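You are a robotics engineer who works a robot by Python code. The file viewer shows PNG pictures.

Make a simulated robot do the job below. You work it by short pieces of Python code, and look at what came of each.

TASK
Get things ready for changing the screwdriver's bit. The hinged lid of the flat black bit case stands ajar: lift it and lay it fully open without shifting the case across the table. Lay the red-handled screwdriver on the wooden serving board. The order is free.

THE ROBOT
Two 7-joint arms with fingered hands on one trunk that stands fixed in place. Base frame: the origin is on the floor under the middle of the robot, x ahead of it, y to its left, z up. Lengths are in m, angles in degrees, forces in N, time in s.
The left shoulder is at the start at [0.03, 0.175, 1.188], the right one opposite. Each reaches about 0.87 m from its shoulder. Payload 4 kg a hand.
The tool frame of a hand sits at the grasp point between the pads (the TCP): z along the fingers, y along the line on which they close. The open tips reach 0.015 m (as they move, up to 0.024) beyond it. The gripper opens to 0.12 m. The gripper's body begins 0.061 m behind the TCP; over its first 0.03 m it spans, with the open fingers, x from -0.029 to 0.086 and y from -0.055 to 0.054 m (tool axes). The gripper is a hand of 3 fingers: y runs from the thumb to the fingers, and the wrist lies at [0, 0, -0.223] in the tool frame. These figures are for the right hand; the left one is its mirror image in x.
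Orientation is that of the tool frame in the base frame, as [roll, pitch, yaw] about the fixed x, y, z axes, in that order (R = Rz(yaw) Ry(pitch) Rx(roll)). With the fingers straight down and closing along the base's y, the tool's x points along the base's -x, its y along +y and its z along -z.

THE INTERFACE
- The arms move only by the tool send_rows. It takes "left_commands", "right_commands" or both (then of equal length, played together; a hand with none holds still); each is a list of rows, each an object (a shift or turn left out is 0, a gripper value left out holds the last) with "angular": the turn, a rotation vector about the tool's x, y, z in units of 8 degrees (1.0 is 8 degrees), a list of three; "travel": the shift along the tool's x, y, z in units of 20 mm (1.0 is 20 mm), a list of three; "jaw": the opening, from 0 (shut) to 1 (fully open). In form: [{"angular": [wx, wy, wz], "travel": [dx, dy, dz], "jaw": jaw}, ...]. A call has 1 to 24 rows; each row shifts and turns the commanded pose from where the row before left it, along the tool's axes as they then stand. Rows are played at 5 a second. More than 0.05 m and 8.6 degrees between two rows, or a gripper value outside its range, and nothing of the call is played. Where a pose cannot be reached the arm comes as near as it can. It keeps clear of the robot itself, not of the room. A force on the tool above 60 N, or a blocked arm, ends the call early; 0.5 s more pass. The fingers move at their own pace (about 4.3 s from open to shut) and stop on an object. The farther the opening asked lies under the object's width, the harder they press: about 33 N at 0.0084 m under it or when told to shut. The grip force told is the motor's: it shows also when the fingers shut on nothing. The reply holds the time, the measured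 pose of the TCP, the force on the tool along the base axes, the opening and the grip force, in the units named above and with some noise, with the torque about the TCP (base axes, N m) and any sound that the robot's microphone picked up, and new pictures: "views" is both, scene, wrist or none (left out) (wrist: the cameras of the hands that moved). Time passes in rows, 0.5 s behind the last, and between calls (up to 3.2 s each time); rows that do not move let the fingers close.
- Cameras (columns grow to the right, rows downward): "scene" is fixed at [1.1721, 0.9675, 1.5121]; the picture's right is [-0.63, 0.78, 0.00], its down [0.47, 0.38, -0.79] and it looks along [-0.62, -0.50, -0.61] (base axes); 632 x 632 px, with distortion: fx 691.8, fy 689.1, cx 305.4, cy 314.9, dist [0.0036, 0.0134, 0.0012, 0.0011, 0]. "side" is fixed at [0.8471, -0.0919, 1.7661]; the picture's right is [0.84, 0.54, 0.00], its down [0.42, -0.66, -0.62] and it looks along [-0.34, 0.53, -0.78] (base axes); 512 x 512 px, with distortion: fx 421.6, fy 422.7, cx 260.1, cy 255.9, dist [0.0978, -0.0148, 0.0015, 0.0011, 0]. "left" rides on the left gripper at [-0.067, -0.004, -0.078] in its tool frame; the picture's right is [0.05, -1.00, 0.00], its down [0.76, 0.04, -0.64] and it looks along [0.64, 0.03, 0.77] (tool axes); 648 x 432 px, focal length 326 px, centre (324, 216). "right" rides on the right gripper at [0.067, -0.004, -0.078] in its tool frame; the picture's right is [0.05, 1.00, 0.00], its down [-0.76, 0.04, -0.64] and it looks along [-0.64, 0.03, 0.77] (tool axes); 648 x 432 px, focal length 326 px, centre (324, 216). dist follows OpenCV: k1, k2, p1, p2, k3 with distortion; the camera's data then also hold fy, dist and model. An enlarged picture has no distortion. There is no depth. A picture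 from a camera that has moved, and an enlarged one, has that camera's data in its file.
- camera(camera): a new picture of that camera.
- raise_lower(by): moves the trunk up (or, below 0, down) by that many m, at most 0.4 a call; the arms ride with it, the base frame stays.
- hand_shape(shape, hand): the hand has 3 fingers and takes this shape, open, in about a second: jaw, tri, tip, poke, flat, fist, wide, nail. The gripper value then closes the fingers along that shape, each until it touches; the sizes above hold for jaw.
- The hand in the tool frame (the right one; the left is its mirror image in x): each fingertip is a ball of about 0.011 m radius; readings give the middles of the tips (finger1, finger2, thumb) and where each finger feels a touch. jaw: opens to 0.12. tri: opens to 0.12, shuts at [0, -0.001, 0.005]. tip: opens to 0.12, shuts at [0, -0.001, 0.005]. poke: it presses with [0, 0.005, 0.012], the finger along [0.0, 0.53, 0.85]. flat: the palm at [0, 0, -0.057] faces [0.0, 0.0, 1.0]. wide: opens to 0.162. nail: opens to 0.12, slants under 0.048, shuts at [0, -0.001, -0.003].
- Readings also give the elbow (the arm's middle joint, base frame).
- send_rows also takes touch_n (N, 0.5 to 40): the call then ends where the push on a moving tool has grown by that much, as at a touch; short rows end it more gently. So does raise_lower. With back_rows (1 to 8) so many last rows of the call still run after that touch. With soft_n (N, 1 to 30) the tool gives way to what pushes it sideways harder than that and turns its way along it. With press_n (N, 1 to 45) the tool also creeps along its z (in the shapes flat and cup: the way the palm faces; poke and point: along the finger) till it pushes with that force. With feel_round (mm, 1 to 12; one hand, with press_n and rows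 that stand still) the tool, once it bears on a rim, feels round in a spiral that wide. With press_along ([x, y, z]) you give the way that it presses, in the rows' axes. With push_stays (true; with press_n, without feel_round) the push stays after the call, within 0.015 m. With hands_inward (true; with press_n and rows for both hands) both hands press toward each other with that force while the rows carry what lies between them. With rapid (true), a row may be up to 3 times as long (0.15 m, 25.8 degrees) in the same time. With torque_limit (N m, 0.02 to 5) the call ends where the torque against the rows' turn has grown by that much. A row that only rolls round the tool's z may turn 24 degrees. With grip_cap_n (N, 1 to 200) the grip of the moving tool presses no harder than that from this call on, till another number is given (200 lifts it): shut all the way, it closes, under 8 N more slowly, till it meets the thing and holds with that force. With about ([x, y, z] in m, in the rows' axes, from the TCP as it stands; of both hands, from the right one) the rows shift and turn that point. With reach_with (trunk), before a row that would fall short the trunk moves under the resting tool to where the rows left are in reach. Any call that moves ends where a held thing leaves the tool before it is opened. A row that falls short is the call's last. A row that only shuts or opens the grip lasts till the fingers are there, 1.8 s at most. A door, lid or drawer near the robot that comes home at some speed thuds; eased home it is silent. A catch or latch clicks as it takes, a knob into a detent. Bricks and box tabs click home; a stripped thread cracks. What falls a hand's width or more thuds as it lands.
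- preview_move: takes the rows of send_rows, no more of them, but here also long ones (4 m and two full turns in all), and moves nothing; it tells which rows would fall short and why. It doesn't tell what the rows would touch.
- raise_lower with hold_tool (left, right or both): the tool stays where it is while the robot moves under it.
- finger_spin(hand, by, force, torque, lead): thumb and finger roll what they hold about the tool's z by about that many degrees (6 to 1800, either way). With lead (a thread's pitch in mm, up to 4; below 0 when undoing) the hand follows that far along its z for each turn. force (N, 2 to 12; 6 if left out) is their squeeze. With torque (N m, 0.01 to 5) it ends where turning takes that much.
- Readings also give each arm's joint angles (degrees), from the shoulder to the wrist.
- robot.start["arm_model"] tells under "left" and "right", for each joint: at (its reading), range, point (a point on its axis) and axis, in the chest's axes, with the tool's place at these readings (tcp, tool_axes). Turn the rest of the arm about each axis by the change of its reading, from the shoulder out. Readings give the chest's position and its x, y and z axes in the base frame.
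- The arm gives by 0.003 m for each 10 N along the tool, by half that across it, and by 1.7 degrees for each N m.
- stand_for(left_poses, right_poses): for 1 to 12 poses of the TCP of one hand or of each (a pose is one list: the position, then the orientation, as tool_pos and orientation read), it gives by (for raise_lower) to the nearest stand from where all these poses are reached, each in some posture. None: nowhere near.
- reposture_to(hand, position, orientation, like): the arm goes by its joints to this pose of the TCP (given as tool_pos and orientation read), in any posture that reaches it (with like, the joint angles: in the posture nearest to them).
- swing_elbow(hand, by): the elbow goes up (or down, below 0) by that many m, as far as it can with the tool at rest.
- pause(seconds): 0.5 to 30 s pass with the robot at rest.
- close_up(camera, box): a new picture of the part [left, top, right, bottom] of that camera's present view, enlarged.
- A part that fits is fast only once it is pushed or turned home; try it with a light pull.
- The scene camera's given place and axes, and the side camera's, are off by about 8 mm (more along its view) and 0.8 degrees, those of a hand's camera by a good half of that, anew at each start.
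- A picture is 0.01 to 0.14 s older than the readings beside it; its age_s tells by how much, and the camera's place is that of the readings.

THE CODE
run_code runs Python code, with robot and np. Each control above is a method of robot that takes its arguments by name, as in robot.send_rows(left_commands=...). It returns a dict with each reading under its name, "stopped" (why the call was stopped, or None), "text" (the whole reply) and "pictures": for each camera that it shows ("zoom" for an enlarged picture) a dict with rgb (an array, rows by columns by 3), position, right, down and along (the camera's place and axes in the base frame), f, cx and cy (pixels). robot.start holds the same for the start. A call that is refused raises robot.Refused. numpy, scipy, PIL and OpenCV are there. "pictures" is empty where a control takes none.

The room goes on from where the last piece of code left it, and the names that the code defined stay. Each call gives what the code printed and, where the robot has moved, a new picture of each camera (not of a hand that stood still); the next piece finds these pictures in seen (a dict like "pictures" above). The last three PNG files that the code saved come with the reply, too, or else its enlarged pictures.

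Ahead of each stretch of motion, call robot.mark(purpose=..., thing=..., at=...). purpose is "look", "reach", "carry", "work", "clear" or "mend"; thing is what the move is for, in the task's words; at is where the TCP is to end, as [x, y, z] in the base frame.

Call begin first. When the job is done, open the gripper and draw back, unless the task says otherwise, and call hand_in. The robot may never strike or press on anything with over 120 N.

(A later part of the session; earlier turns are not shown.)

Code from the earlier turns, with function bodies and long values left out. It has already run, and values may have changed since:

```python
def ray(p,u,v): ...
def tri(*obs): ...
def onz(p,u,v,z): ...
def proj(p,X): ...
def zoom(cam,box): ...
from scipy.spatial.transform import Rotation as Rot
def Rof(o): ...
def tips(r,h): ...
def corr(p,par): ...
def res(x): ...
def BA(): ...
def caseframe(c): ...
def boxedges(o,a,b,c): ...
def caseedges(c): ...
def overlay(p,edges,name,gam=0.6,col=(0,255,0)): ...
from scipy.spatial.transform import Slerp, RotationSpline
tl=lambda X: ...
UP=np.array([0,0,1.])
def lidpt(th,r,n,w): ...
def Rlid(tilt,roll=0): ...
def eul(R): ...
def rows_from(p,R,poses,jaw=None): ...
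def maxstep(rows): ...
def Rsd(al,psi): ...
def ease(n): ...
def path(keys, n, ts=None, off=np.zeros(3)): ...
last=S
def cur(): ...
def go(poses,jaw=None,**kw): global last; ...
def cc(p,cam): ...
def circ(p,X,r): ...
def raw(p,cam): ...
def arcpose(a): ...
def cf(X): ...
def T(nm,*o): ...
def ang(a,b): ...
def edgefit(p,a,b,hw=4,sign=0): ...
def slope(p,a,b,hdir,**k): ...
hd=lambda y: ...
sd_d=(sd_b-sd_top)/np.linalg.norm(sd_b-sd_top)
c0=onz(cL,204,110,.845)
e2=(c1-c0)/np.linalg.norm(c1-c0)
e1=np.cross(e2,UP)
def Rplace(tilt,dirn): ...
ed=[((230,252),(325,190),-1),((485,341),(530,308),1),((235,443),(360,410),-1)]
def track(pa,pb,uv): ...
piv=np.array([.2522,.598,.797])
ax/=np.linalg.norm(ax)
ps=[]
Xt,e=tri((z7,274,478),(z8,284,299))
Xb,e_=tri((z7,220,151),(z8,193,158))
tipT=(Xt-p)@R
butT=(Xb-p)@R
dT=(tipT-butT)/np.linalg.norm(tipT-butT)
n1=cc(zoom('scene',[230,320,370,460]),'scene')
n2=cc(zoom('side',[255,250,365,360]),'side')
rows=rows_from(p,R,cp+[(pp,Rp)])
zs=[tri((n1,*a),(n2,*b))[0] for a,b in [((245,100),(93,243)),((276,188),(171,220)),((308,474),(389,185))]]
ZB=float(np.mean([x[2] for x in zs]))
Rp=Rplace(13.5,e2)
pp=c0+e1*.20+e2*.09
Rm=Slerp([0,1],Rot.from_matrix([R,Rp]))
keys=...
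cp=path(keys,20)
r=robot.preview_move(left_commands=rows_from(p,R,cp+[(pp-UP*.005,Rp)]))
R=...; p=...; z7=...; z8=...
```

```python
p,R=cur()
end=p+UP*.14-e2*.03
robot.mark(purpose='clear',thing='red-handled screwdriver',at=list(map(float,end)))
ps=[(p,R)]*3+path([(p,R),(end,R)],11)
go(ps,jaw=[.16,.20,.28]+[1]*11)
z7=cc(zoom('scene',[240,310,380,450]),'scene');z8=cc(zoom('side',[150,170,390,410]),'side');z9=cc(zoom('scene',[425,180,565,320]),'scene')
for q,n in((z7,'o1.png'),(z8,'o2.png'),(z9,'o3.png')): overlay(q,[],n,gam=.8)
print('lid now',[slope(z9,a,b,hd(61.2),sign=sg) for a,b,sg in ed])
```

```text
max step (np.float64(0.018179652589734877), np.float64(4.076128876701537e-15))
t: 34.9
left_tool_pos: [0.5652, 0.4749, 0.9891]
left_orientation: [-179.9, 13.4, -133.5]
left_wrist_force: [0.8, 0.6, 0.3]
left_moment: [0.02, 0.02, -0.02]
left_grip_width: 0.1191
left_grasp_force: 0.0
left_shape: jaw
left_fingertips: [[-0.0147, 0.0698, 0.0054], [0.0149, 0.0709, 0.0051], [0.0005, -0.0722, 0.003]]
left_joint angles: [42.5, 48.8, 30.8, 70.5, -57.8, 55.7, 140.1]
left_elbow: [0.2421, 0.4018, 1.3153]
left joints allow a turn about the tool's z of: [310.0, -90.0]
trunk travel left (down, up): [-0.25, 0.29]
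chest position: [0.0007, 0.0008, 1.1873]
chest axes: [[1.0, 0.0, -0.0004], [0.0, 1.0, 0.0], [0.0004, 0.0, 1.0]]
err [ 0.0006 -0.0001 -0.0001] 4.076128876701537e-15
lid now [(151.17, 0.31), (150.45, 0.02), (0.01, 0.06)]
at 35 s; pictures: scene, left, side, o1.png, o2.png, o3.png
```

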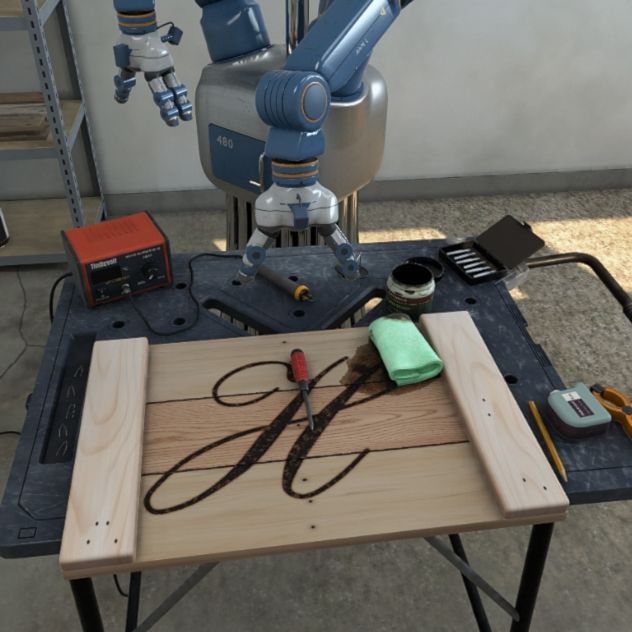

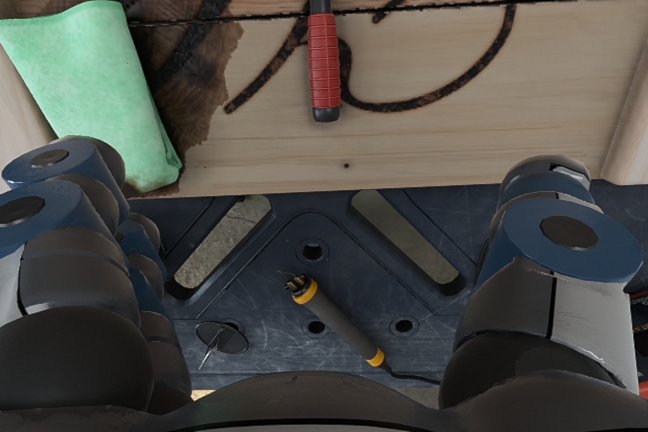

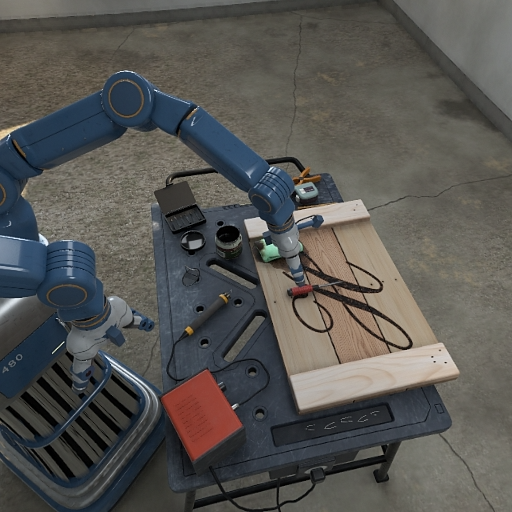

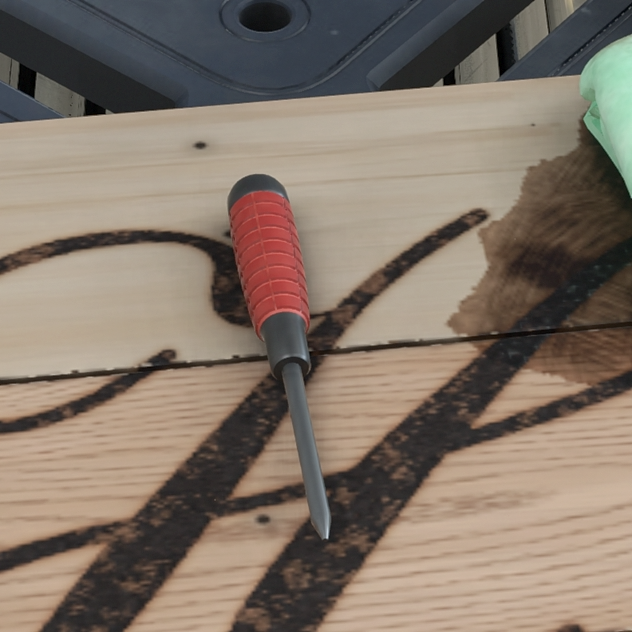

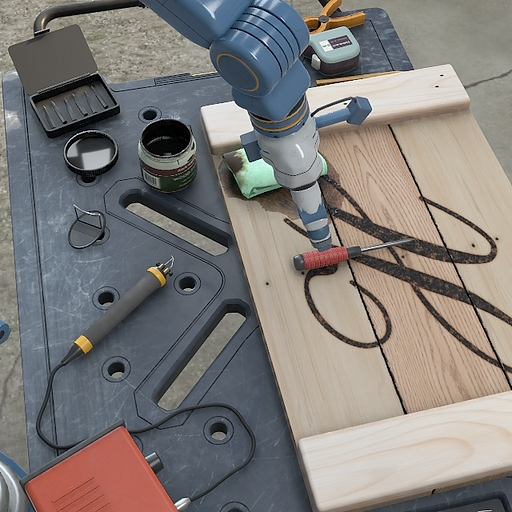

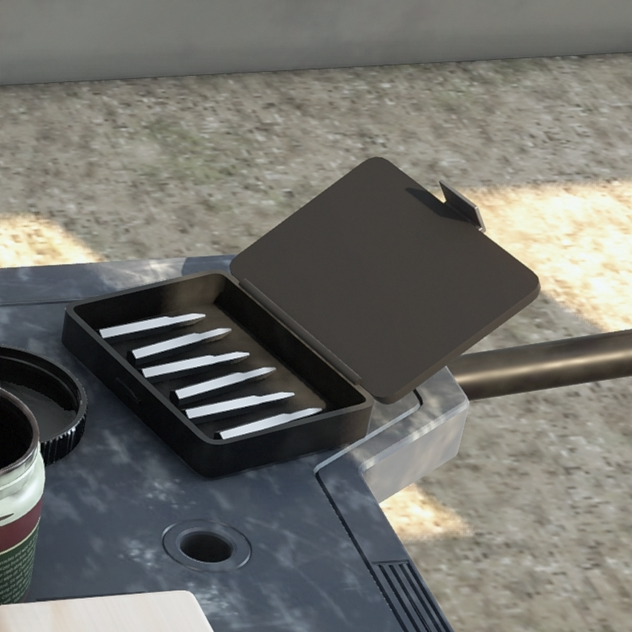

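Request:
hand_in()

```text
Handed in.
```

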